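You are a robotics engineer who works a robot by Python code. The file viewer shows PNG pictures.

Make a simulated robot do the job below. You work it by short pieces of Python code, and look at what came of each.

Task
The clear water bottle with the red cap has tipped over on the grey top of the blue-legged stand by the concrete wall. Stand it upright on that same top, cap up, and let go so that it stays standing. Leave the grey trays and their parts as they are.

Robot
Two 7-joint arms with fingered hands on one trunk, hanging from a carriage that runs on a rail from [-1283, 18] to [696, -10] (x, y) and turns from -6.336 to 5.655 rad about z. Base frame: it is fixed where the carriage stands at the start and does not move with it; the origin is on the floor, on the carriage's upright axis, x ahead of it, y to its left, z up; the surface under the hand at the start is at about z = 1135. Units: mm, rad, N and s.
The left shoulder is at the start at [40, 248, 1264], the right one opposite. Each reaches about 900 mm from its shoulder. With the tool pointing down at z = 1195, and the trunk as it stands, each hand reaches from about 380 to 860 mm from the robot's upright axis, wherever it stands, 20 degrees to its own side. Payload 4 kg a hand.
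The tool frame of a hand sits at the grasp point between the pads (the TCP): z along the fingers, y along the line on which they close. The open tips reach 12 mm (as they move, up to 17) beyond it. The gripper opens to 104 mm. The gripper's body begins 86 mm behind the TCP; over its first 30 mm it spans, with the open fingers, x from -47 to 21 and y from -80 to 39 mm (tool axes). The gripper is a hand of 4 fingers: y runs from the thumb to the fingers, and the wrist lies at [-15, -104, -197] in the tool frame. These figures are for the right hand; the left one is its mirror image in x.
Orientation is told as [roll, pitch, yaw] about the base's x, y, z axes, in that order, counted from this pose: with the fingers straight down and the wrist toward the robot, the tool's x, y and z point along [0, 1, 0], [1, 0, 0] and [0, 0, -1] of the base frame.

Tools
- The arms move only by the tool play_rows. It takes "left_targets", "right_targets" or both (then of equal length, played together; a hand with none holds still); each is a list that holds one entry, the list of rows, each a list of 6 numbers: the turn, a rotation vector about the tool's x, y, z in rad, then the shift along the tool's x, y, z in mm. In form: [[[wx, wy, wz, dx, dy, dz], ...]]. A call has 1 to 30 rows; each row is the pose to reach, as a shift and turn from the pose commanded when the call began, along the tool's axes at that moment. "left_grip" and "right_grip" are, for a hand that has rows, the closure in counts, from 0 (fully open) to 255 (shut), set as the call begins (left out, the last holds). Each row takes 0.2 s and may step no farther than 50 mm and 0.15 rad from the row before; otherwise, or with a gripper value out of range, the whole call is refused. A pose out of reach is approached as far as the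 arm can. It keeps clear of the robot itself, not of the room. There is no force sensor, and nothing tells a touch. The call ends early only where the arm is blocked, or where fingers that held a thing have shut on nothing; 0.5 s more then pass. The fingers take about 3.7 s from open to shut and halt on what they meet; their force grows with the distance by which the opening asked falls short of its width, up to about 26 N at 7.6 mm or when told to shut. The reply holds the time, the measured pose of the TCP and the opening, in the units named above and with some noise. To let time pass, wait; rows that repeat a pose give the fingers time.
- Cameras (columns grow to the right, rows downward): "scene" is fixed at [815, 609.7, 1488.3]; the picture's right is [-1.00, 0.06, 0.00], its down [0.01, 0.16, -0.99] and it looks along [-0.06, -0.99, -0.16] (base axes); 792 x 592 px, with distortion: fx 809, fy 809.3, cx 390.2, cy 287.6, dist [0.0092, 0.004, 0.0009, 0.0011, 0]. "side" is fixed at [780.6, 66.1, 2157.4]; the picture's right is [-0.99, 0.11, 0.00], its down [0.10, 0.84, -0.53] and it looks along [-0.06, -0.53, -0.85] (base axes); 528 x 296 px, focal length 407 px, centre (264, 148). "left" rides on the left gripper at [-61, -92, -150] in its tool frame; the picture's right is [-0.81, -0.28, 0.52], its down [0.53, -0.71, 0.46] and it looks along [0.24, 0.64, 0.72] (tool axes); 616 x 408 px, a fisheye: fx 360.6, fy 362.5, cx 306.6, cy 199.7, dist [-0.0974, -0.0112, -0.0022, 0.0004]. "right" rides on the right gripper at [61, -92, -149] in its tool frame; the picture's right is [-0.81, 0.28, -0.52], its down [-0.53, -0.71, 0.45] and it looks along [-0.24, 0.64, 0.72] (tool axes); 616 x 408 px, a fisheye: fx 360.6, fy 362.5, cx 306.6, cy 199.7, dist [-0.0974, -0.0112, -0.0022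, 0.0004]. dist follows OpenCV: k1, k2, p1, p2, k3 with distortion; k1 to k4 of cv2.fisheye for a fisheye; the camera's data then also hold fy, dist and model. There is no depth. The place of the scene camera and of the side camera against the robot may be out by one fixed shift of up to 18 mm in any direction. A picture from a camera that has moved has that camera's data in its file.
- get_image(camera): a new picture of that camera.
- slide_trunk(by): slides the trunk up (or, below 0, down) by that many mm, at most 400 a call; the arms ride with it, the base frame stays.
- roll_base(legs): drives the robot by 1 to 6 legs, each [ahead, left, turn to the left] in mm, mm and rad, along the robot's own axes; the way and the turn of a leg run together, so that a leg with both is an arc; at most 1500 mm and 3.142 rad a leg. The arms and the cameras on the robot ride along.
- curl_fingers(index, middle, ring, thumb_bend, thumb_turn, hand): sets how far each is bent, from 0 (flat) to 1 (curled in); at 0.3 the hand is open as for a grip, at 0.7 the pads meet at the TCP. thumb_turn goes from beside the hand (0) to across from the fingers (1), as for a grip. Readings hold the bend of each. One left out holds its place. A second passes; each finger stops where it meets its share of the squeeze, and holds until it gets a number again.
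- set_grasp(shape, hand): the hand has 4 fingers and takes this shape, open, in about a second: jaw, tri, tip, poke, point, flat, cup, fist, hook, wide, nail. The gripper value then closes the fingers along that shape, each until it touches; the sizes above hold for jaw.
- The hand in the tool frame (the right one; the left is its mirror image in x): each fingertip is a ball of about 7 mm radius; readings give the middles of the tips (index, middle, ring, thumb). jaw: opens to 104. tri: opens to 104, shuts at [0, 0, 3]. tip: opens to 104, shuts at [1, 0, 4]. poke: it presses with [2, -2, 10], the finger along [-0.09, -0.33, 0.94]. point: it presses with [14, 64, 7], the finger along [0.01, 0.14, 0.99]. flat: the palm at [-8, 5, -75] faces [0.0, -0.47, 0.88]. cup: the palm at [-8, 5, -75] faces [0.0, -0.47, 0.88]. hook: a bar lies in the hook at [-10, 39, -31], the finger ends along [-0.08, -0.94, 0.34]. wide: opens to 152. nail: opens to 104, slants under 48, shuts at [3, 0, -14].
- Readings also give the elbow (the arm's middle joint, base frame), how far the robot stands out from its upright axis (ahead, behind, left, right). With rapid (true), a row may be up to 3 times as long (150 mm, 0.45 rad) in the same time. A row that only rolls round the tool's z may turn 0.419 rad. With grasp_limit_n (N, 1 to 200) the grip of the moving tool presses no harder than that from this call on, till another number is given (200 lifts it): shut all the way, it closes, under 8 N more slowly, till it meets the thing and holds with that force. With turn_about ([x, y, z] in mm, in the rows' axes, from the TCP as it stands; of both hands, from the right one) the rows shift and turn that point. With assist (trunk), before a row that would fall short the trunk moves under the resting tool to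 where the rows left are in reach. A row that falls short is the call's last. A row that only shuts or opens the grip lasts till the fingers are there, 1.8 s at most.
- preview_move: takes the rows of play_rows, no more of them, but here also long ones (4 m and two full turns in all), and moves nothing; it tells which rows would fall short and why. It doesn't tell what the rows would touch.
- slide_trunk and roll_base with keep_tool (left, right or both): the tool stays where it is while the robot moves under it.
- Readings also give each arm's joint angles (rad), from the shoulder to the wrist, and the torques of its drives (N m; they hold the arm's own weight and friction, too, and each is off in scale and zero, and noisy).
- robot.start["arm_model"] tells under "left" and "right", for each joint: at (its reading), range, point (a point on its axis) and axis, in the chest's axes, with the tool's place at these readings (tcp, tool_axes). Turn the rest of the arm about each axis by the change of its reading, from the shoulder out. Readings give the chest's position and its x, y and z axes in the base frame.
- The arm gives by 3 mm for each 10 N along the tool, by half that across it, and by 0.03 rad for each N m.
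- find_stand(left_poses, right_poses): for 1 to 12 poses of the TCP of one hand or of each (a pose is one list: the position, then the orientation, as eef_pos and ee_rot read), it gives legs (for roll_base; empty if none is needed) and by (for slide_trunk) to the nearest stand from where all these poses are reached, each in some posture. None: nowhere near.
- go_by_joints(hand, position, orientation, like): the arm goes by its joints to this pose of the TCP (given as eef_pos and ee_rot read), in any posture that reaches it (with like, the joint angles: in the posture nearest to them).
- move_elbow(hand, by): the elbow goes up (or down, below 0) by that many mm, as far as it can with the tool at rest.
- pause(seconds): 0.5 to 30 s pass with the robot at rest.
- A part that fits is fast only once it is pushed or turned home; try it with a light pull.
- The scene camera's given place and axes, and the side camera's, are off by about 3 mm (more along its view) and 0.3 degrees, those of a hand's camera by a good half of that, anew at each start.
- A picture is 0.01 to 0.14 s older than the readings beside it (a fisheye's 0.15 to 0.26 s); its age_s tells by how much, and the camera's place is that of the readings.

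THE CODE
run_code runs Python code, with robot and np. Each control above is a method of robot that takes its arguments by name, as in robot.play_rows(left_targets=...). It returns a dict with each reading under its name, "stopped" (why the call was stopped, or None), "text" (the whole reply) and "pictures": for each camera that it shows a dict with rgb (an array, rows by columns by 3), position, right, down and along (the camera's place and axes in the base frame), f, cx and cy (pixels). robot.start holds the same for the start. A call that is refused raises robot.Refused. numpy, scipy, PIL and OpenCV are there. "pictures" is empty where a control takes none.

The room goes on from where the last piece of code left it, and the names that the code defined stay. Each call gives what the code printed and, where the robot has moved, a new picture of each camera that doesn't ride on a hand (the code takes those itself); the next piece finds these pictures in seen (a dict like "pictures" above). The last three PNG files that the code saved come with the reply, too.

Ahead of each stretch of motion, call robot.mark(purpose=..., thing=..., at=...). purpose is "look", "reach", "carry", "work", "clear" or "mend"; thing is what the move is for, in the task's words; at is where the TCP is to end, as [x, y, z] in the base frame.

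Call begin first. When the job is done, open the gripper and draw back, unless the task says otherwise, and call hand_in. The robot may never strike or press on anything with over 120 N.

Request:
begin()

```text
The code runs in /workdir/runs/start0.
t: 0.0
left_eef_pos: [620.3, -46.7, 1388.3]
left_ee_rot: [-0.001, 0.0, 0.001]
left_opening: 103.5
left_shape: jaw
left_bend: [0.3, 0.3, 0.3, 0.3, 0.97]
left_fingertips: [[-6.2, 58.2, 2.2], [11.8, 59.9, 4.0], [28.5, 60.4, -0.3], [-0.1, -58.5, 1.8]]
left_joint angles: [1.887, -0.086, -0.969, 0.871, 0.901, -1.792, 0.777]
left_joint torques: [18.85, 1.85, 4.97, 2.35, -0.43, 0.68, -0.18]
left_elbow: [340.7, 195.2, 1381.9]
right_eef_pos: [361.8, -386.6, 1435.2]
right_ee_rot: [-0.001, 0.0, 0.0]
right_opening: 103.8
right_shape: jaw
right_bend: [0.3, 0.3, 0.3, 0.3, 0.97]
right_fingertips: [[5.8, 57.3, 2.3], [-10.6, 58.6, 4.0], [-28.7, 58.6, -0.6], [-0.1, -59.3, 2.7]]
right_joint angles: [2.185, 1.293, -1.086, 1.857, 1.698, -2.011, 0.588]
right_joint torques: [7.09, -7.22, 4.94, -2.35, -0.33, 0.65, 0.02]
right_elbow: [127.5, -556.4, 1342.5]
trunk travel left (down, up): [-386.0, 377.0]
robot x, y, heading: [1.6, 1.3, -0.0]
stands out: [696.0, 94.0, 312.0, 626.0]
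chest position: [-1.0, 0.2, 1261.8]
chest axes: [[1.0, 0.0, 0.0], [0.0, 1.0, 0.0], [0.0, 0.0, 1.0]]
at 0 s; pictures: scene, side
```

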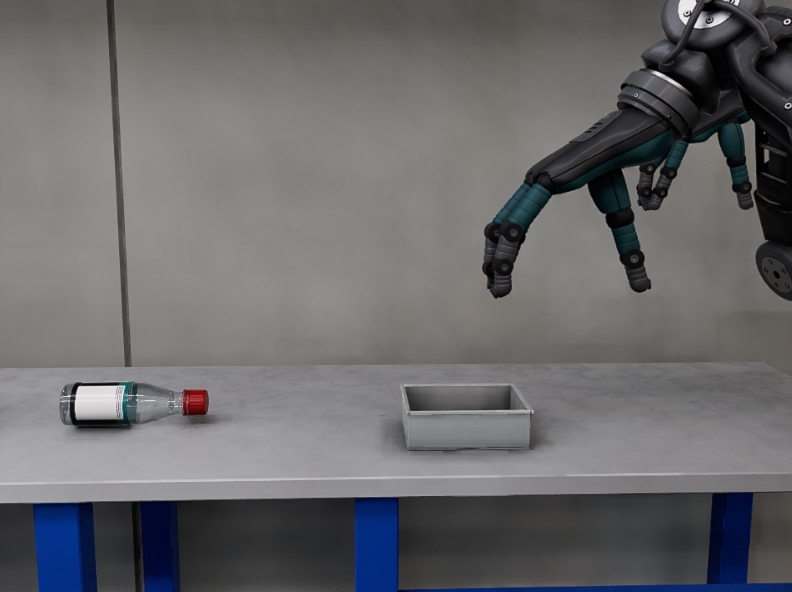

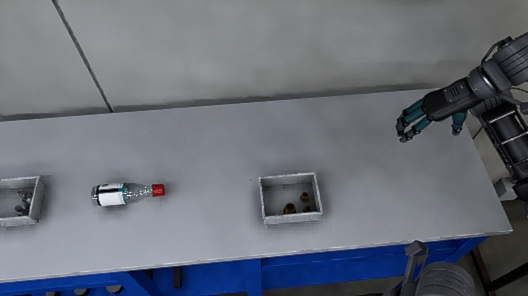

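```python
import cv2, json
from PIL import Image
st = robot.start
print(st.keys())
for k,v in st['pictures'].items():
    print(k, {a:(b if a!='rgb' else b.shape) for a,b in v.items()})
print(json.dumps(st['arm_model'],default=lambda o: np.asarray(o).tolist()))
sc = st['pictures']['scene']; sd = st['pictures']['side']
Image.fromarray(sc['rgb'][360:450,40:230]).resize((190*6,90*6),Image.BICUBIC).save('a.png')
Image.fromarray(sd['rgb'][165:225,75:185]).resize((110*10,60*10),Image.BICUBIC).save('b.png')
```

```text
dict_keys(['stopped', 'text', 't', 'left_eef_pos', 'left_ee_rot', 'left_opening', 'left_shape', 'left_bend', 'left_fingertips', 'left_joint angles', 'left_joint torques', 'left_elbow', 'right_eef_pos', 'right_ee_rot', 'right_opening', 'right_shape', 'right_bend', 'right_fingertips', 'right_joint angles', 'right_joint torques', 'right_elbow', 'trunk travel left (down, up)', 'robot x, y, heading', 'stands out', 'chest position', 'chest axes', 'pictures', 'arm_model'])
scene {'position': array([ 815. ,  609.7, 1488.3]), 'right': array([-0.9981,  0.0624,  0.    ]), 'down': array([ 0.01  ,  0.1594, -0.9872]), 'along': array([-0.0616, -0.9852, -0.1597]), 'f': 809.0, 'cx': 390.2, 'cy': 287.6, 'fy': 809.3, 'dist': array([0.0092, 0.004 , 0.0009, 0.0011, 0.    ]), 'model': 'radial', 'age_s': 0.062, 'rgb': (592, 792, 3)}
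right {'position': array([ 269.9, -326.5, 1584.9]), 'right': array([ 0.2754, -0.8095,  0.5186]), 'down': array([-0.7122, -0.5341, -0.4555]), 'along': array([ 0.6457, -0.2439, -0.7236]), 'f': 360.6, 'cx': 306.6, 'cy': 199.7, 'fy': 362.5, 'dist': array([-0.0974, -0.0112, -0.0022,  0.0004]), 'model': 'fisheye', 'age_s': 0.229, 'rgb': (408, 616, 3)}
left {'position': array([ 529. , -107.4, 1539.5]), 'right': array([-0.2745, -0.8108, -0.5171]), 'down': array([-0.7147,  0.5318, -0.4544]), 'along': array([ 0.6433,  0.2448, -0.7254]), 'f': 360.6, 'cx': 306.6, 'cy': 199.7, 'fy': 362.5, 'dist': array([-0.0974, -0.0112, -0.0022,  0.0004]), 'model': 'fisheye', 'age_s': 0.189, 'rgb': (408, 616, 3)}
side {'position': array([ 780.6,   66.1, 2157.4]), 'right': array([-0.9936,  0.113 ,  0.    ]), 'down': array([ 0.0956,  0.8405, -0.5333]), 'along': array([-0.0603, -0.5299, -0.8459]), 'f': 406.6, 'cx': 264.0, 'cy': 148.0, 'age_s': 0.103, 'rgb': (296, 528, 3)}
{"left": {"at": [1.88722, -0.08604, -0.96883, 0.87109, 0.90007, -1.79315, 0.77754], "range": [[-1.15192, 2.96706], [-0.40143, 2.56563], [-2.56563, 2.56563], [0.03491, 2.51327], [-2.86234, 2.86234], [-2.00713, 2.00713], [-3.00197, 3.00197]], "point": [[40.0, 176.5, 0.0], [40.0, 248.3, 0.0], [132.2, 239.9, 30.2], [339.7, 195.1, 116.5], [414.5, 132.5, 180.5], [515.7, -30.9, 322.6], [548.8, -30.9, 278.6]], "axis": [[0.0, -1.0, 0.0], [-0.3112, 0.0, 0.9503], [-0.9468, 0.0859, -0.3101], [0.2103, -0.5642, -0.7984], [-0.4234, 0.6836, -0.5945], [-0.5596, -0.7134, -0.4217], [-0.6015, -0.0003, 0.7989]], "slides": [false, false, false, false, false, false, false], "tcp": [620.1, -45.9, 125.3], "tool_axes": [[-0.0011, 1.0, -0.0004], [1.0, 0.0011, -0.0004], [-0.0004, -0.0004, -1.0]]}, "right": {"at": [2.18515, 1.29294, -1.08542, 1.85616, 1.69768, -2.0101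, 0.58783], "range": [[-1.15192, 2.96706], [-0.40143, 2.56563], [-2.56563, 2.56563], [0.03491, 2.51327], [-2.86234, 2.86234], [-2.00713, 2.00713], [-3.00197, 3.00197]], "point": [[40.0, -176.5, 0.0], [40.0, -248.3, 0.0], [61.8, -341.9, 15.4], [125.8, -552.8, 78.1], [175.0, -522.5, 179.4], [257.7, -402.1, 368.7], [290.8, -402.2, 324.7]], "axis": [[0.0, -1.0, 0.0], [0.5764, 0.0, -0.8171], [0.2242, -0.9616, 0.1582], [-0.8765, -0.128, 0.4641], [0.3457, 0.5036, 0.7918], [0.4432, -0.8314, 0.3352], [0.6015, -0.0014, -0.7989]], "slides": [false, false, false, false, false, false, false], "tcp": [362.0, -387.5, 171.4], "tool_axes": [[-0.0003, 1.0, -0.002], [1.0, 0.0003, -0.0004], [-0.0004, -0.002, -1.0]]}}
at 0 s; pictures: a.png, b.png
```

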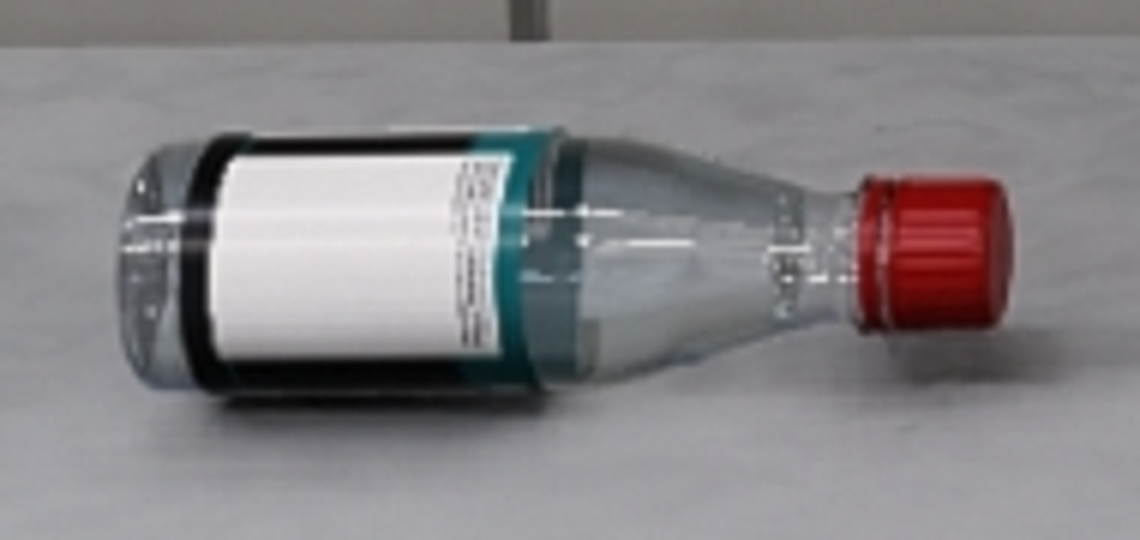

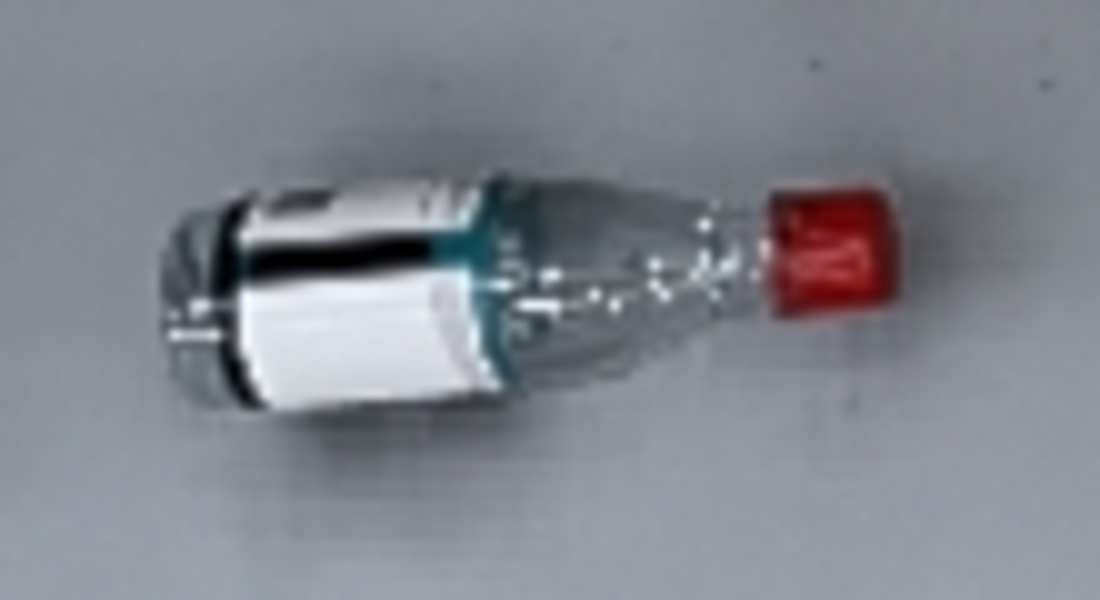

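```python
def ray(cam,u,v):
    f=cam['f']; fy=cam.get('fy',f)
    K=np.array([[f,0,cam['cx']],[0,fy,cam['cy']],[0,0,1.]])
    p=np.array([[[u,v]]],float)
    if cam.get('model')=='fisheye':
        x,y=cv2.fisheye.undistortPoints(p,K,np.array(cam['dist'],float))[0,0]
    elif 'dist' in cam:
        x,y=cv2.undistortPoints(p,K,np.array(cam['dist'],float))[0,0]
    else:
        x,y=(u-cam['cx'])/f,(v-cam['cy'])/fy
    d=x*np.array(cam['right'])+y*np.array(cam['down'])+np.array(cam['along'])
    return np.array(cam['position'],float), d/np.linalg.norm(d)
def proj(cam,P):
    P=np.atleast_2d(np.array(P,float))-cam['position']
    Q=np.stack([P@cam['right'],P@cam['down'],P@cam['along']],1)
    f=cam['f']; fy=cam.get('fy',f)
    K=np.array([[f,0,cam['cx']],[0,fy,cam['cy']],[0,0,1.]])
    if cam.get('model')=='fisheye':
        return cv2.fisheye.projectPoints(Q[None],np.zeros(3),np.zeros(3),K,np.array(cam['dist'],float))[0][0]
    return cv2.projectPoints(Q,np.zeros(3),np.zeros(3),K,np.array(cam.get('dist',np.zeros(5)),float))[0][:,0]
def tri(rays):
    A=np.zeros((3,3));b=np.zeros(3)
    for o,d in rays:
        M=np.eye(3)-np.outer(d,d);A+=M;b+=M@o
    p=np.linalg.solve(A,b)
    return p,[np.linalg.norm((np.eye(3)-np.outer(d,d))@(p-o)) for o,d in rays]
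def onz(cam,u,v,z):
    o,d=ray(cam,u,v); return o+d*(z-o[2])/d[2]
np.set_printoptions(precision=3,suppress=True,linewidth=150)
S=lambda x,y:(40+x/6-.5,360+y/6-.5)
D=lambda x,y:(75+x/10-.5,165+y/10-.5)
for n,a,b in [('cap top',S(1000,253),D(893,245)),('cap mid',S(935,255),D(835,251)),('cap low',S(870,256),D(775,256)),('label top',S(555,260),D(515,283)),('label bot',S(212,264),D(245,300)),('bottom',S(145,267),D(175,312))]:
    print(n,tri([ray(sc,*a),ray(sd,*b)]))
# tray corners
for n,a,b in [('tray far L',(401,385),(259,177)),('far R',(514,384),(316,172)),('near L',(408,413),(263,218)),('near R',(533,411),(322,213))]:
    print(n,tri([ray(sc,*a),ray(sd,*b)]))
for z in (1125,1135,1145):
    print(z)
    print(' far edge',onz(sc,0,368,z),onz(sc,765,362,z),onz(sd,0,122,z),onz(sd,430,89,z))
    print(' near edge',onz(sc,0,485,z),onz(sc,791,473,z),onz(sd,0,279,z),onz(sd,512,230,z))
Image.fromarray(st['pictures']['left']['rgb']).resize((1232,816),Image.BICUBIC).save('a.png')
Image.fromarray(st['pictures']['right']['rgb']).resize((1232,816),Image.BICUBIC).save('b.png')
Image.fromarray(sd['rgb']).resize((528*3,296*3),Image.BICUBIC).save('c.png')
```

```text
cap top (array([ 996.335, -457.188, 1161.987]), [np.float64(0.8618248705980657), np.float64(0.8618248705981693)])
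cap mid (array([1011.387, -457.232, 1161.864]), [np.float64(0.2568540815890271), np.float64(0.25685408158873135)])
cap low (array([1026.69 , -457.565, 1161.921]), [np.float64(0.5726394865241563), np.float64(0.5726394865242125)])
label top (array([1096.054, -456.981, 1162.614]), [np.float64(0.6291480904173478), np.float64(0.6291480904172752)])
label bot (array([1170.19 , -460.224, 1161.979]), [np.float64(1.1676647505012103), np.float64(1.1676647505011966)])
bottom (array([1186.33 , -458.736, 1162.391]), [np.float64(0.8311583364697861), np.float64(0.8311583364697023)])
tray far L (array([ 734.397, -454.316, 1181.347]), [np.float64(0.6414117882606724), np.float64(0.641411788260841)])
far R (array([ 578.402, -452.554, 1180.576]), [np.float64(0.1285623930463138), np.float64(0.12856239304636388)])
near L (array([ 735.85 , -335.429, 1180.336]), [np.float64(1.619473738060351), np.float64(1.6194737380603577)])
near R (array([ 583.021, -331.43 , 1181.092]), [np.float64(1.7825097454071273), np.float64(1.7825097454072947)])
1125
 far edge [1408.216 -800.979 1125.   ] [  57.326 -759.244 1125.   ] [1516.582 -769.455 1125.   ] [ 136.02  -747.616 1125.   ]
 near edge [1198.069 -277.961 1125.   ] [ 294.243 -257.659 1125.   ] [1405.112 -271.169 1125.   ] [  79.97  -249.506 1125.   ]
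1135
 far edge [1391.887 -762.149 1135.   ] [  78.181 -721.563 1135.   ] [1509.453 -761.362 1135.   ] [ 142.264 -739.734 1135.   ]
 near edge [1187.525 -253.528 1135.   ] [ 308.577 -233.785 1135.   ] [1399.063 -267.902 1135.   ] [  86.756 -246.449 1135.   ]
1145
 far edge [1375.559 -723.319 1145.   ] [  99.036 -683.882 1145.   ] [1502.324 -753.269 1145.   ] [ 148.507 -731.853 1145.   ]
 near edge [1176.981 -229.094 1145.   ] [ 322.911 -209.91  1145.   ] [1393.014 -264.636 1145.   ] [  93.543 -243.392 1145.   ]
at 0 s; pictures: a.png, b.png, c.png
```

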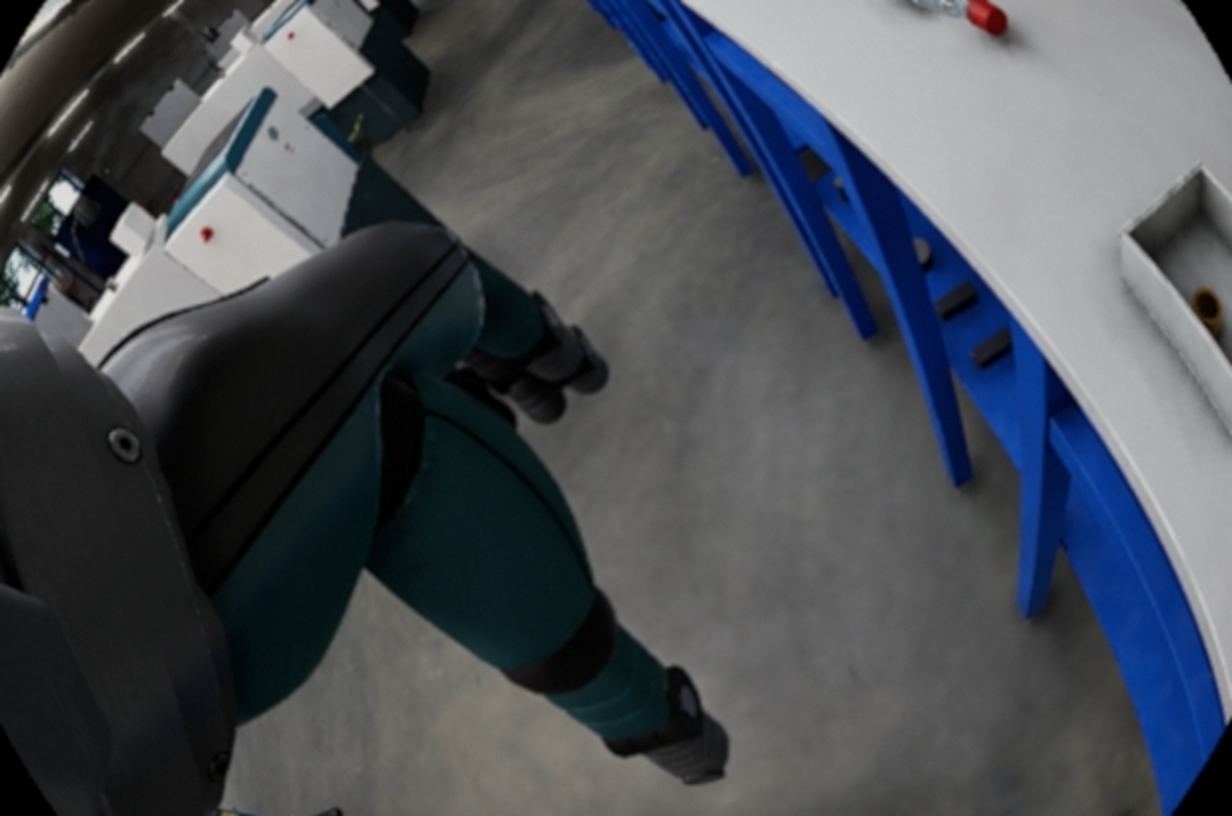

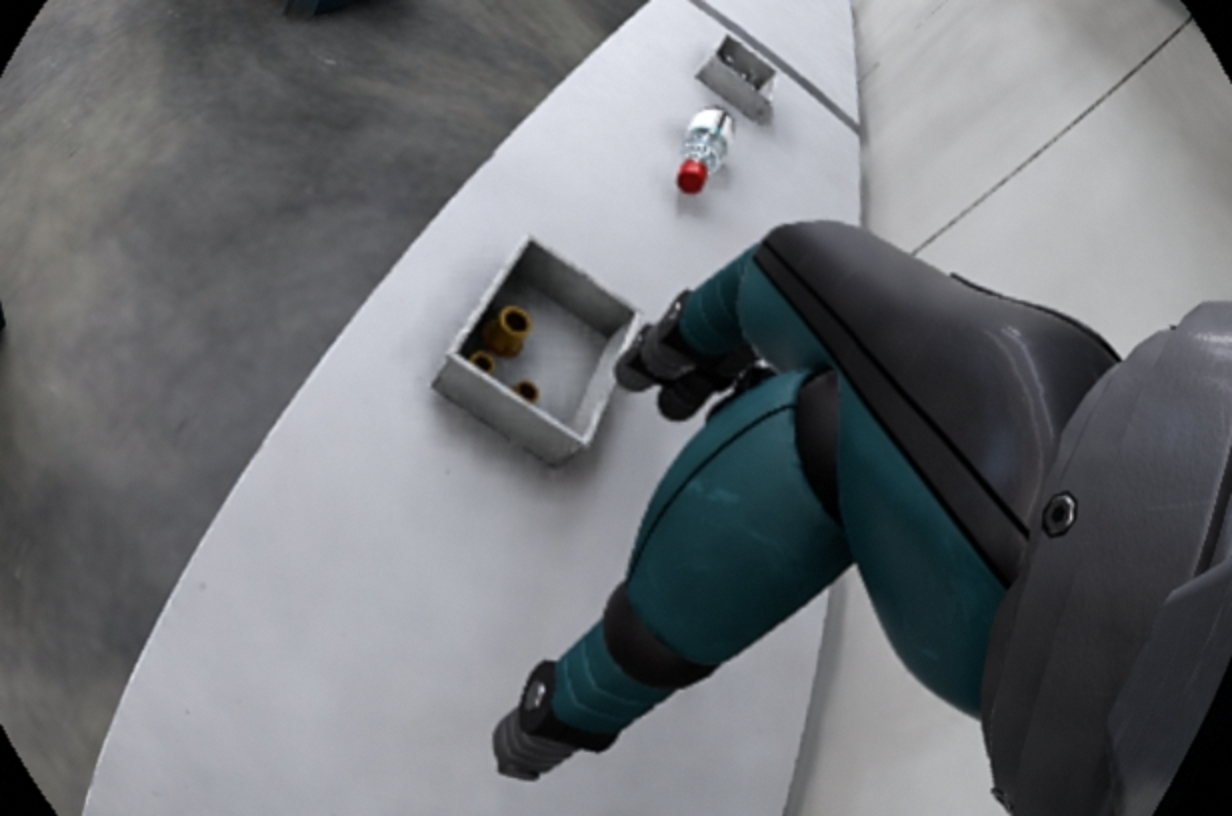

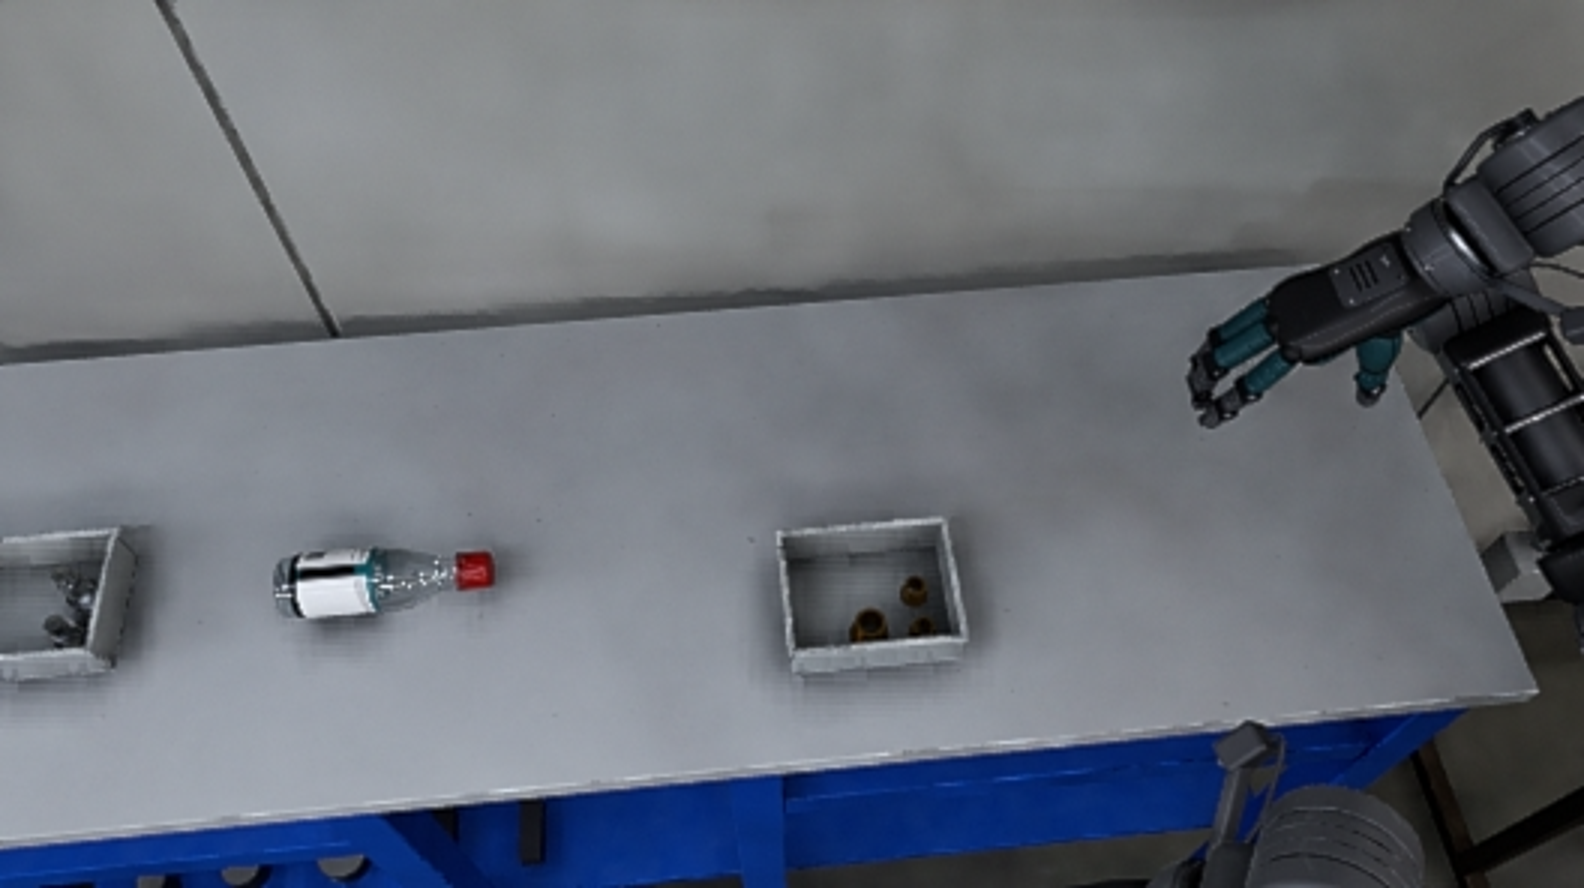

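```python
from scipy.spatial.transform import Rotation as Rot, Slerp
L=st['pictures']['left'];Rr=st['pictures']['right']
H=lambda x,y:(x/2-.5,y/2-.5)
print('cap',tri([ray(L,*H(988,17)),ray(Rr,*H(692,177))]))
print('tray nearL',tri([ray(L,*H(1123,234)),ray(Rr,*H(530,237))]))
print('tray farL',tri([ray(L,*H(1203,165)),ray(Rr,*H(645,316))]))
for n,P in [('cap',[1011.4,-457.2,1161.9]),('nearL',[735.85,-335.4,1180.3]),('farL',[734.4,-454.3,1181.3]),('nearR',[583,-331.4,1181]),('farR',[578.4,-452.5,1180.6])]:
    print(n,(proj(L,P)+.5)*2,(proj(Rr,P)+.5)*2)
R0=np.array([[0,1,0],[1,0,0],[0,0,-1.]]).T
def Rof(rpy): return Rot.from_euler('xyz',rpy).as_matrix()@R0
def rpy_of(R): return Rot.from_matrix(R@R0.T).as_euler('xyz')
im=cv2.resize(sc['rgb'][130:320,460:780],None,fx=4,fy=4,interpolation=cv2.INTER_CUBIC)
for h in ('left','right'):
    P=np.array(st[h+'_eef_pos'])+np.array(st[h+'_fingertips'])@Rof(st[h+'_ee_rot']).T
    for u,v in proj(sc,P):
        cv2.circle(im,(int((u-460+.5)*4),int((v-130+.5)*4)),4,(255,255,0),-1)
Image.fromarray(im).save('a.png')
Rg=np.array([[1,0,0],[0,-1,0],[0,0,-1.]]).T
print(rpy_of(Rg))
def Rplace(az):
    z=np.array([np.cos(az),np.sin(az),0]);x=np.array([0,0,-1.]);return np.stack([x,np.cross(z,x),z],1)
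for az in (-90,-110,-130):
    print(az,robot.find_stand(left_poses=[[1110,-458,1160]+list(rpy_of(Rg)),[1110,-458,1260]+list(rpy_of(Rg)),[1110,-440,1215]+list(rpy_of(Rplace(np.radians(az))))]))
```

```text
cap (array([1001.142, -457.648, 1167.109]), [np.float64(0.48277518880887177), np.float64(0.48277518880860976)])
tray nearL (array([ 726.654, -339.675, 1184.929]), [np.float64(0.42278878619101184), np.float64(0.42278878619129884)])
tray farL (array([ 724.785, -458.76 , 1185.626]), [np.float64(1.3032229381142961), np.float64(1.3032229381143112)])
cap [[982.122  16.92 ]] [[690.462 175.752]]
nearL [[1110.739  232.015]] [[526.962 231.846]]
farL [[1192.391  161.569]] [[639.556 309.485]]
nearR [[1242.899  409.706]] [[445.191 348.553]]
farR [[1309.481  314.166]] [[582.925 444.339]]
[ 0.     0.    -1.571]
-90 {'stopped': None, 'text': 'legs: [[589.5, -8.1, 0.0], [0.0, 0.0, -1.047]]\nby: 100.0', 'legs': [[589.5, -8.1, 0.0], [0.0, 0.0, -1.047]], 'by': 100.0, 'pictures': {}}
-110 {'stopped': None, 'text': 'legs: [[589.5, -8.1, 0.0], [0.0, 0.0, -1.047]]\nby: 100.0', 'legs': [[589.5, -8.1, 0.0], [0.0, 0.0, -1.047]], 'by': 100.0, 'pictures': {}}
-130 {'stopped': None, 'text': 'legs: [[589.5, -8.1, 0.0], [0.0, 0.0, -1.047]]\nby: 100.0', 'legs': [[589.5, -8.1, 0.0], [0.0, 0.0, -1.047]], 'by': 100.0, 'pictures': {}}
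at 0 s; pictures: scene, side, a.png
```

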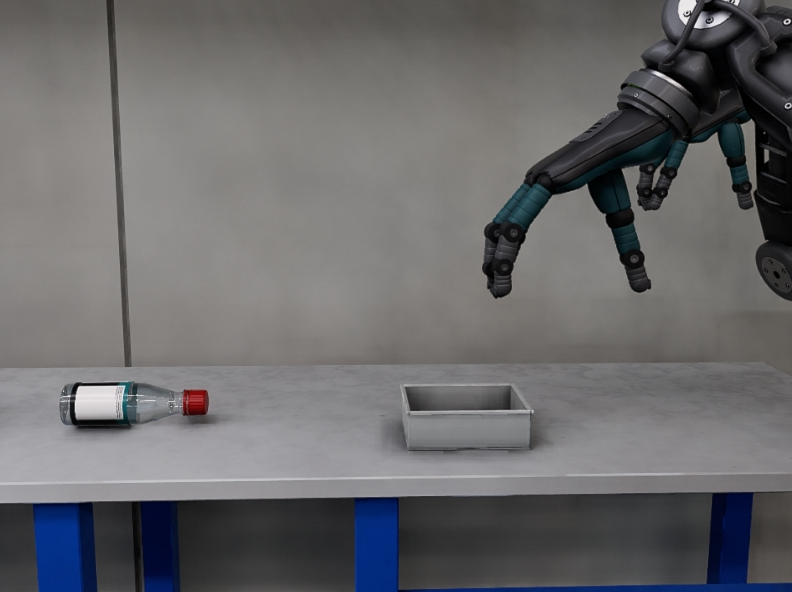

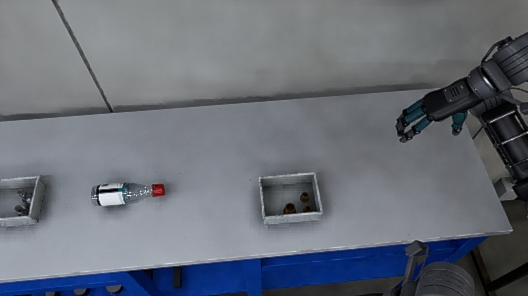

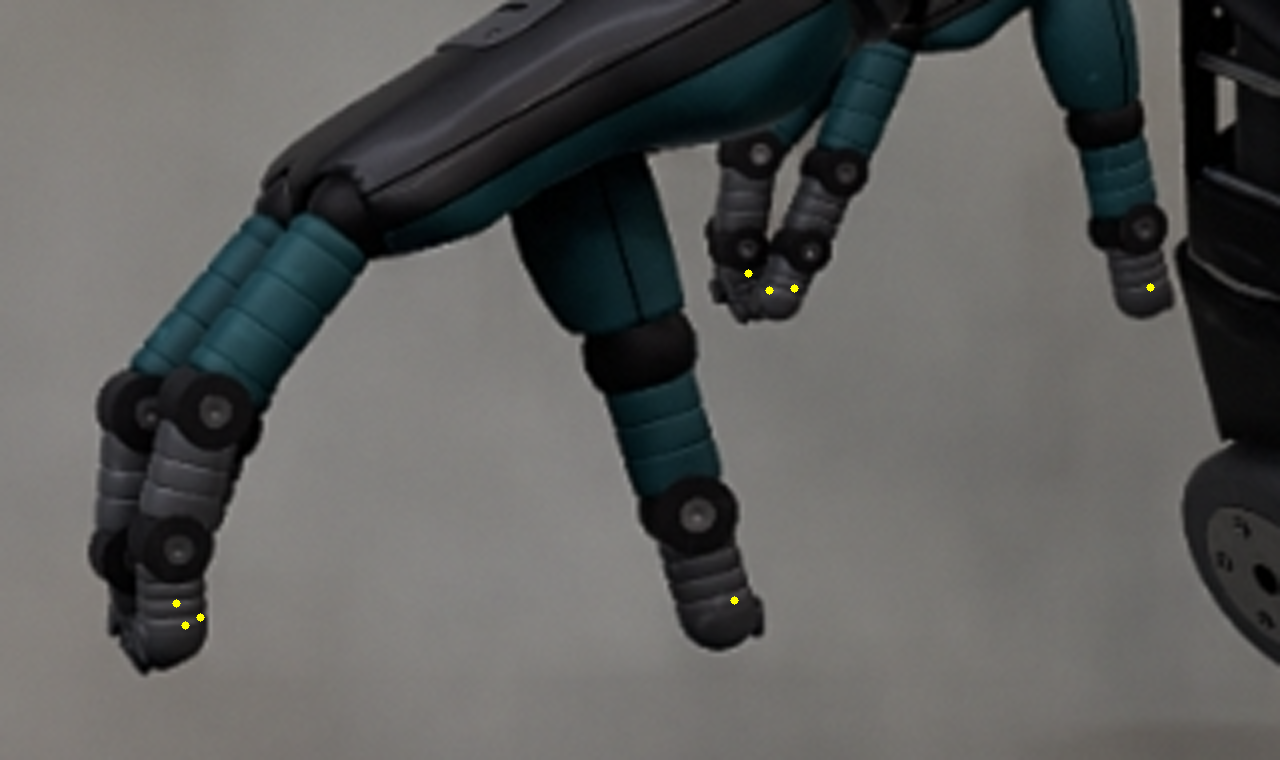

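```python
from scipy.optimize import least_squares
AM=st['arm_model']['left']
at=np.array(AM['at']);rng=np.array(AM['range']);PT=np.array(AM['point']);AX=np.array(AM['axis']);AX/=np.linalg.norm(AX,axis=1)[:,None]
def fk(q):
    R=np.eye(3);t=np.zeros(3);pts=[]
    for i in range(7):
        pts.append(R@PT[i]+t)
        Ri=Rot.from_rotvec(AX[i]*(q[i]-at[i])).as_matrix()
        t=t+R@(PT[i]-Ri@PT[i]);R=R@Ri
    return R@np.array(AM['tcp'])+t,R@np.array(AM['tool_axes']).T,np.array(pts)
def ik(p,R,q0):
    def f(q):
        a,b,_=fk(q)
        m=np.minimum(q-rng[:,0],rng[:,1]-q)
        return np.r_[(a-p),300*Rot.from_matrix(b@R.T).as_rotvec(),2*(q-q0),3*np.maximum(0,0.3-m)]
    r=least_squares(f,np.clip(q0,rng[:,0]+1e-4,rng[:,1]-1e-4),bounds=(rng[:,0],rng[:,1]))
    return r.x,np.linalg.norm(r.fun[:6])
Rz=lambda a:Rot.from_euler('z',a).as_matrix()
def sim(bx,hd,cz,az,pp,verbose=False):
    C=np.array([bx,-10,cz]);B=Rz(hd)
    p0,R00,_=fk(at)
    Rp=Rplace(np.radians(az))
    keys=[(C+B@p0,B@R00),(np.array([1105,-460,1260.]),Rg),(np.array([1105,-460,1162.]),Rg),(np.array([1105,-460,1220.]),Rg),(np.array(pp)+[0,0,40],Rp),(np.array(pp),Rp),(np.array(pp)-Rp[:,2]*100+[0,0,30],Rp)]
    q=at.copy();mm=9;me=0;out=[]
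    for (pa,Ra),(pb,Rb) in zip(keys,keys[1:]):
        sl=Slerp([0,1],Rot.from_matrix([Ra,Rb]))
        for s in np.linspace(0,1,5)[1:]:
            q,e=ik(B.T@(pa+(pb-pa)*s-C),B.T@sl(s).as_matrix(),q)
            mm=min(mm,np.minimum(q-rng[:,0],rng[:,1]-q).min());me=max(me,e)
        pts=fk(q)[2]@B.T+C
        if verbose: print('   q',q,'elbow',pts[3].round(),'wrist',pts[5].round())
    return round(mm,2),round(me,1)
for bx in (600,690):
  for hd in (-45,-60,-75):
    for cz in (1262,1362):
        print(bx,hd,cz,[ (az,sim(bx,np.radians(hd),cz,az,[1100,-460,1215.])) for az in (-90,-110)])
sim(690,np.radians(-60),1262,-90,[1100,-460,1215.],True)
print()
sim(690,np.radians(-60),1362,-90,[1100,-460,1215.],True)
```

```text
600 -45 1262 [(-90, (np.float64(0.23), np.float64(0.0))), (-110, (np.float64(0.29), np.float64(0.0)))]
600 -45 1362 [(-90, (np.float64(0.1), np.float64(0.0))), (-110, (np.float64(0.3), np.float64(0.0)))]
600 -60 1262 [(-90, (np.float64(0.08), np.float64(0.0))), (-110, (np.float64(0.24), np.float64(0.0)))]
600 -60 1362 [(-90, (np.float64(0.17), np.float64(0.0))), (-110, (np.float64(0.25), np.float64(0.0)))]
600 -75 1262 [(-90, (np.float64(0.0), np.float64(35.5))), (-110, (np.float64(0.0), np.float64(13.7)))]
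600 -75 1362 [(-90, (np.float64(0.0), np.float64(3.2))), (-110, (np.float64(0.19), np.float64(0.1)))]
690 -45 1262 [(-90, (np.float64(0.16), np.float64(0.0))), (-110, (np.float64(0.27), np.float64(0.0)))]
690 -45 1362 [(-90, (np.float64(0.14), np.float64(0.0))), (-110, (np.float64(0.28), np.float64(0.0)))]
690 -60 1262 [(-90, (np.float64(0.0), np.float64(14.1))), (-110, (np.float64(0.06), np.float64(0.0)))]
690 -60 1362 [(-90, (np.float64(0.05), np.float64(0.0))), (-110, (np.float64(0.15), np.float64(0.0)))]
690 -75 1262 [(-90, (np.float64(0.0), np.float64(76.4))), (-110, (np.float64(0.0), np.float64(33.6)))]
690 -75 1362 [(-90, (np.float64(0.0), np.float64(35.7))), (-110, (np.float64(0.0), np.float64(3.8)))]
   q [ 1.438  0.582 -0.838  1.602  1.209 -1.624  0.324] elbow [1205.  -87. 1245.] wrist [1120. -356. 1457.]
   q [ 1.246  0.662 -0.882  1.727  1.129 -1.473  0.348] elbow [1213.  -58. 1194.] wrist [1120. -356. 1359.]
   q [ 1.357  0.618 -0.854  1.663  1.18  -1.565  0.337] elbow [1209.  -75. 1223.] wrist [1120. -356. 1417.]
   q [ 0.426  0.216 -0.449  2.243 -0.468 -1.201  2.154] elbow [1053.  -29.  982.] wrist [ 996. -263. 1240.]
   q [ 0.329  0.242 -0.463  2.226 -0.535 -1.111  2.228] elbow [1045.   -0.  970.] wrist [ 996. -263. 1200.]
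   q [ 0.196  0.343 -0.349  2.513 -0.428 -1.214  2.148] elbow [1055.   52.  964.] wrist [ 998. -177. 1227.]

   q [ 1.249  0.668 -0.893  1.729  1.132 -1.464  0.351] elbow [1214.  -56. 1295.] wrist [1120. -356. 1457.]
   q [ 1.081  0.713 -0.954  1.768  1.026 -1.294  0.357] elbow [1212.  -31. 1254.] wrist [1120. -356. 1359.]
   q [ 1.178  0.691 -0.917  1.755  1.091 -1.396  0.356] elbow [1214.  -45. 1278.] wrist [1120. -356. 1417.]
   q [ 0.073 -0.045 -0.311  2.173 -0.639 -0.786  2.032] elbow [ 931.   22. 1041.] wrist [ 996. -263. 1240.]
   q [-0.001 -0.053 -0.296  2.119 -0.712 -0.671  2.11 ] elbow [ 917.   41. 1038.] wrist [ 996. -263. 1200.]
   q [-0.215  0.096 -0.246  2.461 -0.573 -0.76   2.05 ] elbow [ 925.  126. 1039.] wrist [ 996. -163. 1230.]
at 0 s; pictures: none, as the robot has not moved
```

```python
Ry=lambda a:Rot.from_euler('y',a).as_matrix()
def clear(pts):
    c=1e9
    for a,b in ((pts[1],pts[3]),(pts[3],pts[5])):
        for s in np.linspace(0,1,15):
            p=a+(b-a)*s
            c=min(c,np.hypot(max(0,p[1]+255),max(0,p[2]-1137)))
    return c
def sim2(bx,hd,cz,lift,tilt,yaw,pp,verbose=False):
    C=np.array([bx,-8,cz]);B=Rz(np.radians(hd))
    p0,R00,_=fk(at)
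    Rgt=Ry(-np.radians(tilt))@Rg
    Rp=Rz(np.radians(yaw))@Ry(np.pi/2)@Rgt
    G=np.array([1105,-460,1163.])
    keys=[(C+B@p0,B@R00,0),(G-Rgt[:,2]*90,Rgt,0),(G,Rgt,0),(G+[0,0,max(lift,50)],Rgt,lift),(np.array(pp)+[0,0,30],Rp,lift),(np.array(pp),Rp,lift),(np.array(pp)-Rp[:,2]*130,Rp,lift)]
    q=at.copy();mm=9;me=0;cl=1e9;trav=0
    for (pa,Ra,la),(pb,Rb,lb) in zip(keys,keys[1:]):
        sl=Slerp([0,1],Rot.from_matrix([Ra,Rb]))
        for s in np.linspace(0,1,5)[1:]:
            Cc=C+[0,0,la+(lb-la)*s]
            q1,e=ik(B.T@(pa+(pb-pa)*s-Cc),B.T@sl(s).as_matrix(),q);trav+=np.linalg.norm(q1-q);q=q1
            mm=min(mm,np.minimum(q-rng[:,0],rng[:,1]-q).min());me=max(me,e)
            pts=fk(q)[2]@B.T+Cc;cl=min(cl,clear(pts))
        if verbose: print('   q',q,'elbow',pts[3].round(),'wrist',pts[5].round())
    return 'm%.2f e%.0f cl%.0f tr%.1f'%(mm,me,cl,trav)
for bx,hd in ((520,-40),(560,-35),(560,-45),(620,-35),(620,-45),(520,-50)):
    print(bx,hd,(np.array([bx,-8,1262])+Rz(np.radians(hd))@fk(at)[0]).round())
    for lift in (0,100):
        print('   ',lift,[(yaw,sim2(bx,hd,1262,lift,20,yaw,[1130,-460,1217.])) for yaw in (-15,0,15)])
sim2(540,-45,1262,0,20,0,[1130,-460,1217.],True)
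print()
sim2(540,-45,1262,100,20,0,[1130,-460,1217.],True)
print(onz(sd,41,176,1181),onz(sd,29,217,1181))
```

```text
520 -40 [ 966. -442. 1387.]
    0 [(-15, 'm0.15 e233 cl137 tr3.6'), (0, 'm0.15 e177 cl134 tr3.5'), (15, 'm0.15 e115 cl133 tr3.3')]
    100 [(-15, 'm0.15 e232 cl159 tr3.5'), (0, 'm0.15 e176 cl150 tr3.2'), (15, 'm0.15 e114 cl142 tr3.2')]
560 -35 [1042. -401. 1387.]
    0 [(-15, 'm0.15 e225 cl136 tr3.5'), (0, 'm0.15 e167 cl134 tr3.4'), (15, 'm0.15 e105 cl133 tr3.2')]
    100 [(-15, 'm0.15 e224 cl158 tr3.4'), (0, 'm0.15 e167 cl149 tr3.2'), (15, 'm0.15 e104 cl141 tr3.1')]
560 -45 [ 966. -479. 1387.]
    0 [(-15, 'm0.15 e190 cl135 tr3.6'), (0, 'm0.15 e133 cl133 tr3.5'), (15, 'm0.15 e71 cl132 tr3.3')]
    100 [(-15, 'm0.15 e189 cl153 tr3.6'), (0, 'm0.15 e132 cl144 tr3.3'), (15, 'm0.15 e71 cl136 tr3.1')]
620 -35 [1102. -401. 1387.]
    0 [(-15, 'm0.15 e187 cl135 tr3.4'), (0, 'm0.15 e129 cl133 tr3.3'), (15, 'm0.15 e65 cl132 tr3.1')]
    100 [(-15, 'm0.15 e186 cl152 tr3.3'), (0, 'm0.15 e128 cl143 tr3.1'), (15, 'm0.15 e65 cl135 tr3.0')]
620 -45 [1026. -479. 1387.]
    0 [(-15, 'm0.15 e152 cl133 tr3.5'), (0, 'm0.15 e94 cl132 tr3.4'), (15, 'm0.15 e31 cl108 tr3.5')]
    100 [(-15, 'm0.15 e151 cl146 tr3.4'), (0, 'm0.15 e93 cl138 tr3.2'), (15, 'm0.15 e31 cl126 tr3.4')]
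520 -50 [ 883. -513. 1387.]
    0 [(-15, 'm0.15 e199 cl136 tr3.7'), (0, 'm0.15 e144 cl133 tr3.7'), (15, 'm0.15 e82 cl132 tr3.4')]
    100 [(-15, 'm0.15 e198 cl154 tr3.7'), (0, 'm0.15 e143 cl145 tr3.5'), (15, 'm0.15 e82 cl137 tr3.4')]
   q [ 1.564  0.275 -1.026  1.195  1.02  -1.42  -0.103] elbow [1014.  -42. 1276.] wrist [1021. -356. 1438.]
   q [ 1.429  0.336 -1.061  1.218  0.976 -1.286 -0.128] elbow [1024.  -25. 1232.] wrist [1052. -356. 1354.]
   q [ 1.513  0.303 -1.035  1.158  1.013 -1.348 -0.16 ] elbow [1019.  -35. 1259.] wrist [1052. -356. 1404.]
   q [ 1.535  0.122 -0.367  0.182  1.677 -1.635 -0.126] elbow [ 993.  -70. 1279.] wrist [1263. -296. 1298.]
   q [ 1.496  0.122 -0.376  0.182  1.681 -1.625 -0.166] elbow [ 993.  -70. 1266.] wrist [1264. -297. 1271.]
   q [ 1.549  0.228 -0.366  0.182  1.676 -1.583 -0.137] elbow [1014.  -42. 1284.] wrist [1306. -239. 1308.]

   q [ 1.564  0.275 -1.026  1.195  1.02  -1.42  -0.103] elbow [1014.  -42. 1276.] wrist [1021. -356. 1438.]
   q [ 1.429  0.336 -1.061  1.218  0.976 -1.286 -0.128] elbow [1024.  -25. 1232.] wrist [1052. -356. 1354.]
   q [ 1.429  0.336 -1.061  1.218  0.976 -1.286 -0.128] elbow [1024.  -25. 1332.] wrist [1052. -356. 1454.]
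   q [ 1.405  0.123 -0.393  0.182  1.687 -1.593 -0.257] elbow [ 993.  -70. 1337.] wrist [1262. -296. 1309.]
   q [ 1.366  0.123 -0.402  0.182  1.691 -1.576 -0.296] elbow [ 992.  -69. 1324.] wrist [1260. -295. 1283.]
   q [ 1.431  0.226 -0.372  0.182  1.667 -1.549 -0.259] elbow [1013.  -43. 1346.] wrist [1305. -241. 1329.]
[1324.014 -524.63  1181.   ] [1333.435 -405.809 1181.   ]
at 0 s; pictures: none, as the robot has not moved
```

```python
for bx,hd in ((560,-45),(620,-35),(620,-45),(680,-45),(620,-55)):
    print(bx,hd,(np.array([bx,-8,1262])+Rz(np.radians(hd))@fk(at)[0]).round())
    for lift in (0,100):
        print('   ',lift,[(yaw,sim2(bx,hd,1262,lift,20,yaw,[1105,-450,1217.])) for yaw in (30,45,60,75)])
sim2(640,-45,1262,0,20,45,[1105,-450,1217.],True)
```

```text
560 -45 [ 966. -479. 1387.]
    0 [(30, 'm0.29 e0 cl116 tr3.4'), (45, 'm0.29 e0 cl123 tr3.4'), (60, 'm0.29 e0 cl124 tr3.8'), (75, 'm0.29 e0 cl116 tr4.3')]
    100 [(30, 'm0.29 e0 cl127 tr3.1'), (45, 'm0.29 e0 cl131 tr3.2'), (60, 'm0.29 e0 cl132 tr3.7'), (75, 'm0.29 e0 cl125 tr4.2')]
620 -35 [1102. -401. 1387.]
    0 [(30, 'm0.30 e0 cl116 tr3.1'), (45, 'm0.30 e0 cl122 tr3.2'), (60, 'm0.30 e0 cl122 tr3.7'), (75, 'm0.30 e0 cl115 tr4.1')]
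    100 [(30, 'm0.30 e0 cl127 tr2.9'), (45, 'm0.30 e0 cl130 tr3.0'), (60, 'm0.30 e0 cl131 tr3.5'), (75, 'm0.30 e0 cl124 tr4.0')]
620 -45 [1026. -479. 1387.]
    0 [(30, 'm0.27 e0 cl112 tr3.2'), (45, 'm0.27 e0 cl121 tr3.4'), (60, 'm0.27 e0 cl122 tr3.8'), (75, 'm0.27 e0 cl114 tr4.2')]
    100 [(30, 'm0.27 e0 cl124 tr3.0'), (45, 'm0.27 e0 cl130 tr3.2'), (60, 'm0.27 e0 cl131 tr3.7'), (75, 'm0.27 e0 cl124 tr4.1')]
680 -45 [1086. -479. 1387.]
    0 [(30, 'm0.26 e0 cl109 tr3.1'), (45, 'm0.26 e0 cl119 tr3.4'), (60, 'm0.26 e0 cl119 tr3.8'), (75, 'm0.21 e0 cl112 tr4.2')]
    100 [(30, 'm0.26 e0 cl123 tr3.0'), (45, 'm0.26 e0 cl129 tr3.3'), (60, 'm0.26 e0 cl129 tr3.7'), (75, 'm0.21 e0 cl123 tr4.1')]
620 -55 [ 938. -542. 1387.]
    0 [(30, 'm0.24 e0 cl114 tr3.5'), (45, 'm0.24 e0 cl124 tr3.8'), (60, 'm0.24 e0 cl125 tr4.3'), (75, 'm0.20 e0 cl118 tr4.6')]
    100 [(30, 'm0.24 e0 cl126 tr3.4'), (45, 'm0.24 e0 cl132 tr3.8'), (60, 'm0.24 e0 cl132 tr4.3'), (75, 'm0.20 e0 cl127 tr4.6')]
   q [ 1.57   0.234 -1.078  1.414  0.992 -1.514  0.144] elbow [1106.  -54. 1276.] wrist [1021. -356. 1438.]
   q [ 1.431  0.315 -1.133  1.464  0.922 -1.382  0.135] elbow [1120.  -32. 1231.] wrist [1052. -356. 1354.]
   q [ 1.511  0.284 -1.095  1.41   0.974 -1.443  0.102] elbow [1115.  -41. 1257.] wrist [1052. -356. 1404.]
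   q [ 0.915  0.424 -0.519  1.669  1.15  -0.964  1.141] elbow [1109.   43. 1099.] wrist [1166. -241. 1300.]
   q [ 0.856  0.431 -0.525  1.675  1.147 -0.919  1.105] elbow [1103.   52. 1085.] wrist [1166. -241. 1270.]
   q [ 0.868  0.602 -0.343  1.642  1.416 -1.058  0.938] elbow [1129.  102. 1108.] wrist [1252. -155. 1315.]
at 0 s; pictures: none, as the robot has not moved
```

```python
robot.mark(purpose="reach",thing="the clear water bottle with the red cap",at=[1066,-442,1388])
r=robot.roll_base(legs=[[597.8,207.8,-0.698]])
print(r['text'])
li=robot.get_image(camera='left')['pictures']['left']
Image.fromarray(li['rgb']).resize((1232,816),Image.BICUBIC).save('a.png')
```

```text
t: 3.8
left_eef_pos: [1077.8, -425.9, 1388.9]
left_ee_rot: [0.001, 0.001, -0.66]
left_opening: 103.5
left_shape: jaw
left_bend: [0.3, 0.3, 0.3, 0.3, 0.97]
left_fingertips: [[-6.2, 58.2, 2.2], [11.8, 59.9, 4.0], [28.5, 60.4, -0.3], [-0.1, -58.5, 1.8]]
left_joint angles: [1.887, -0.086, -0.969, 0.871, 0.901, -1.792, 0.777]
left_joint torques: [18.84, 2.4, 4.96, 2.38, -0.42, 0.71, -0.18]
left_elbow: [1003.5, -60.6, 1382.0]
right_eef_pos: [664.1, -536.7, 1434.3]
right_ee_rot: [-0.002, 0.0, -0.66]
right_opening: 103.8
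right_shape: jaw
right_bend: [0.3, 0.3, 0.3, 0.3, 0.97]
right_fingertips: [[5.8, 57.3, 2.3], [-10.6, 58.6, 4.0], [-28.7, 58.6, -0.6], [-0.1, -59.3, 2.7]]
right_joint angles: [2.185, 1.293, -1.086, 1.855, 1.698, -2.011, 0.588]
right_joint torques: [7.06, -6.83, 4.88, -2.25, -0.32, 0.65, 0.01]
right_elbow: [373.4, -523.3, 1343.3]
trunk travel left (down, up): [-386.0, 377.0]
robot x, y, heading: [614.4, -8.4, -0.665]
stands out: [696.0, 94.0, 312.0, 625.0]
chest position: [616.0, -8.2, 1263.0]
chest axes: [[0.7896, -0.6137, 0.0001], [0.6137, 0.7896, 0.0001], [-0.0001, -0.0001, 1.0]]
at 4 s; pictures: scene, side, a.png
```

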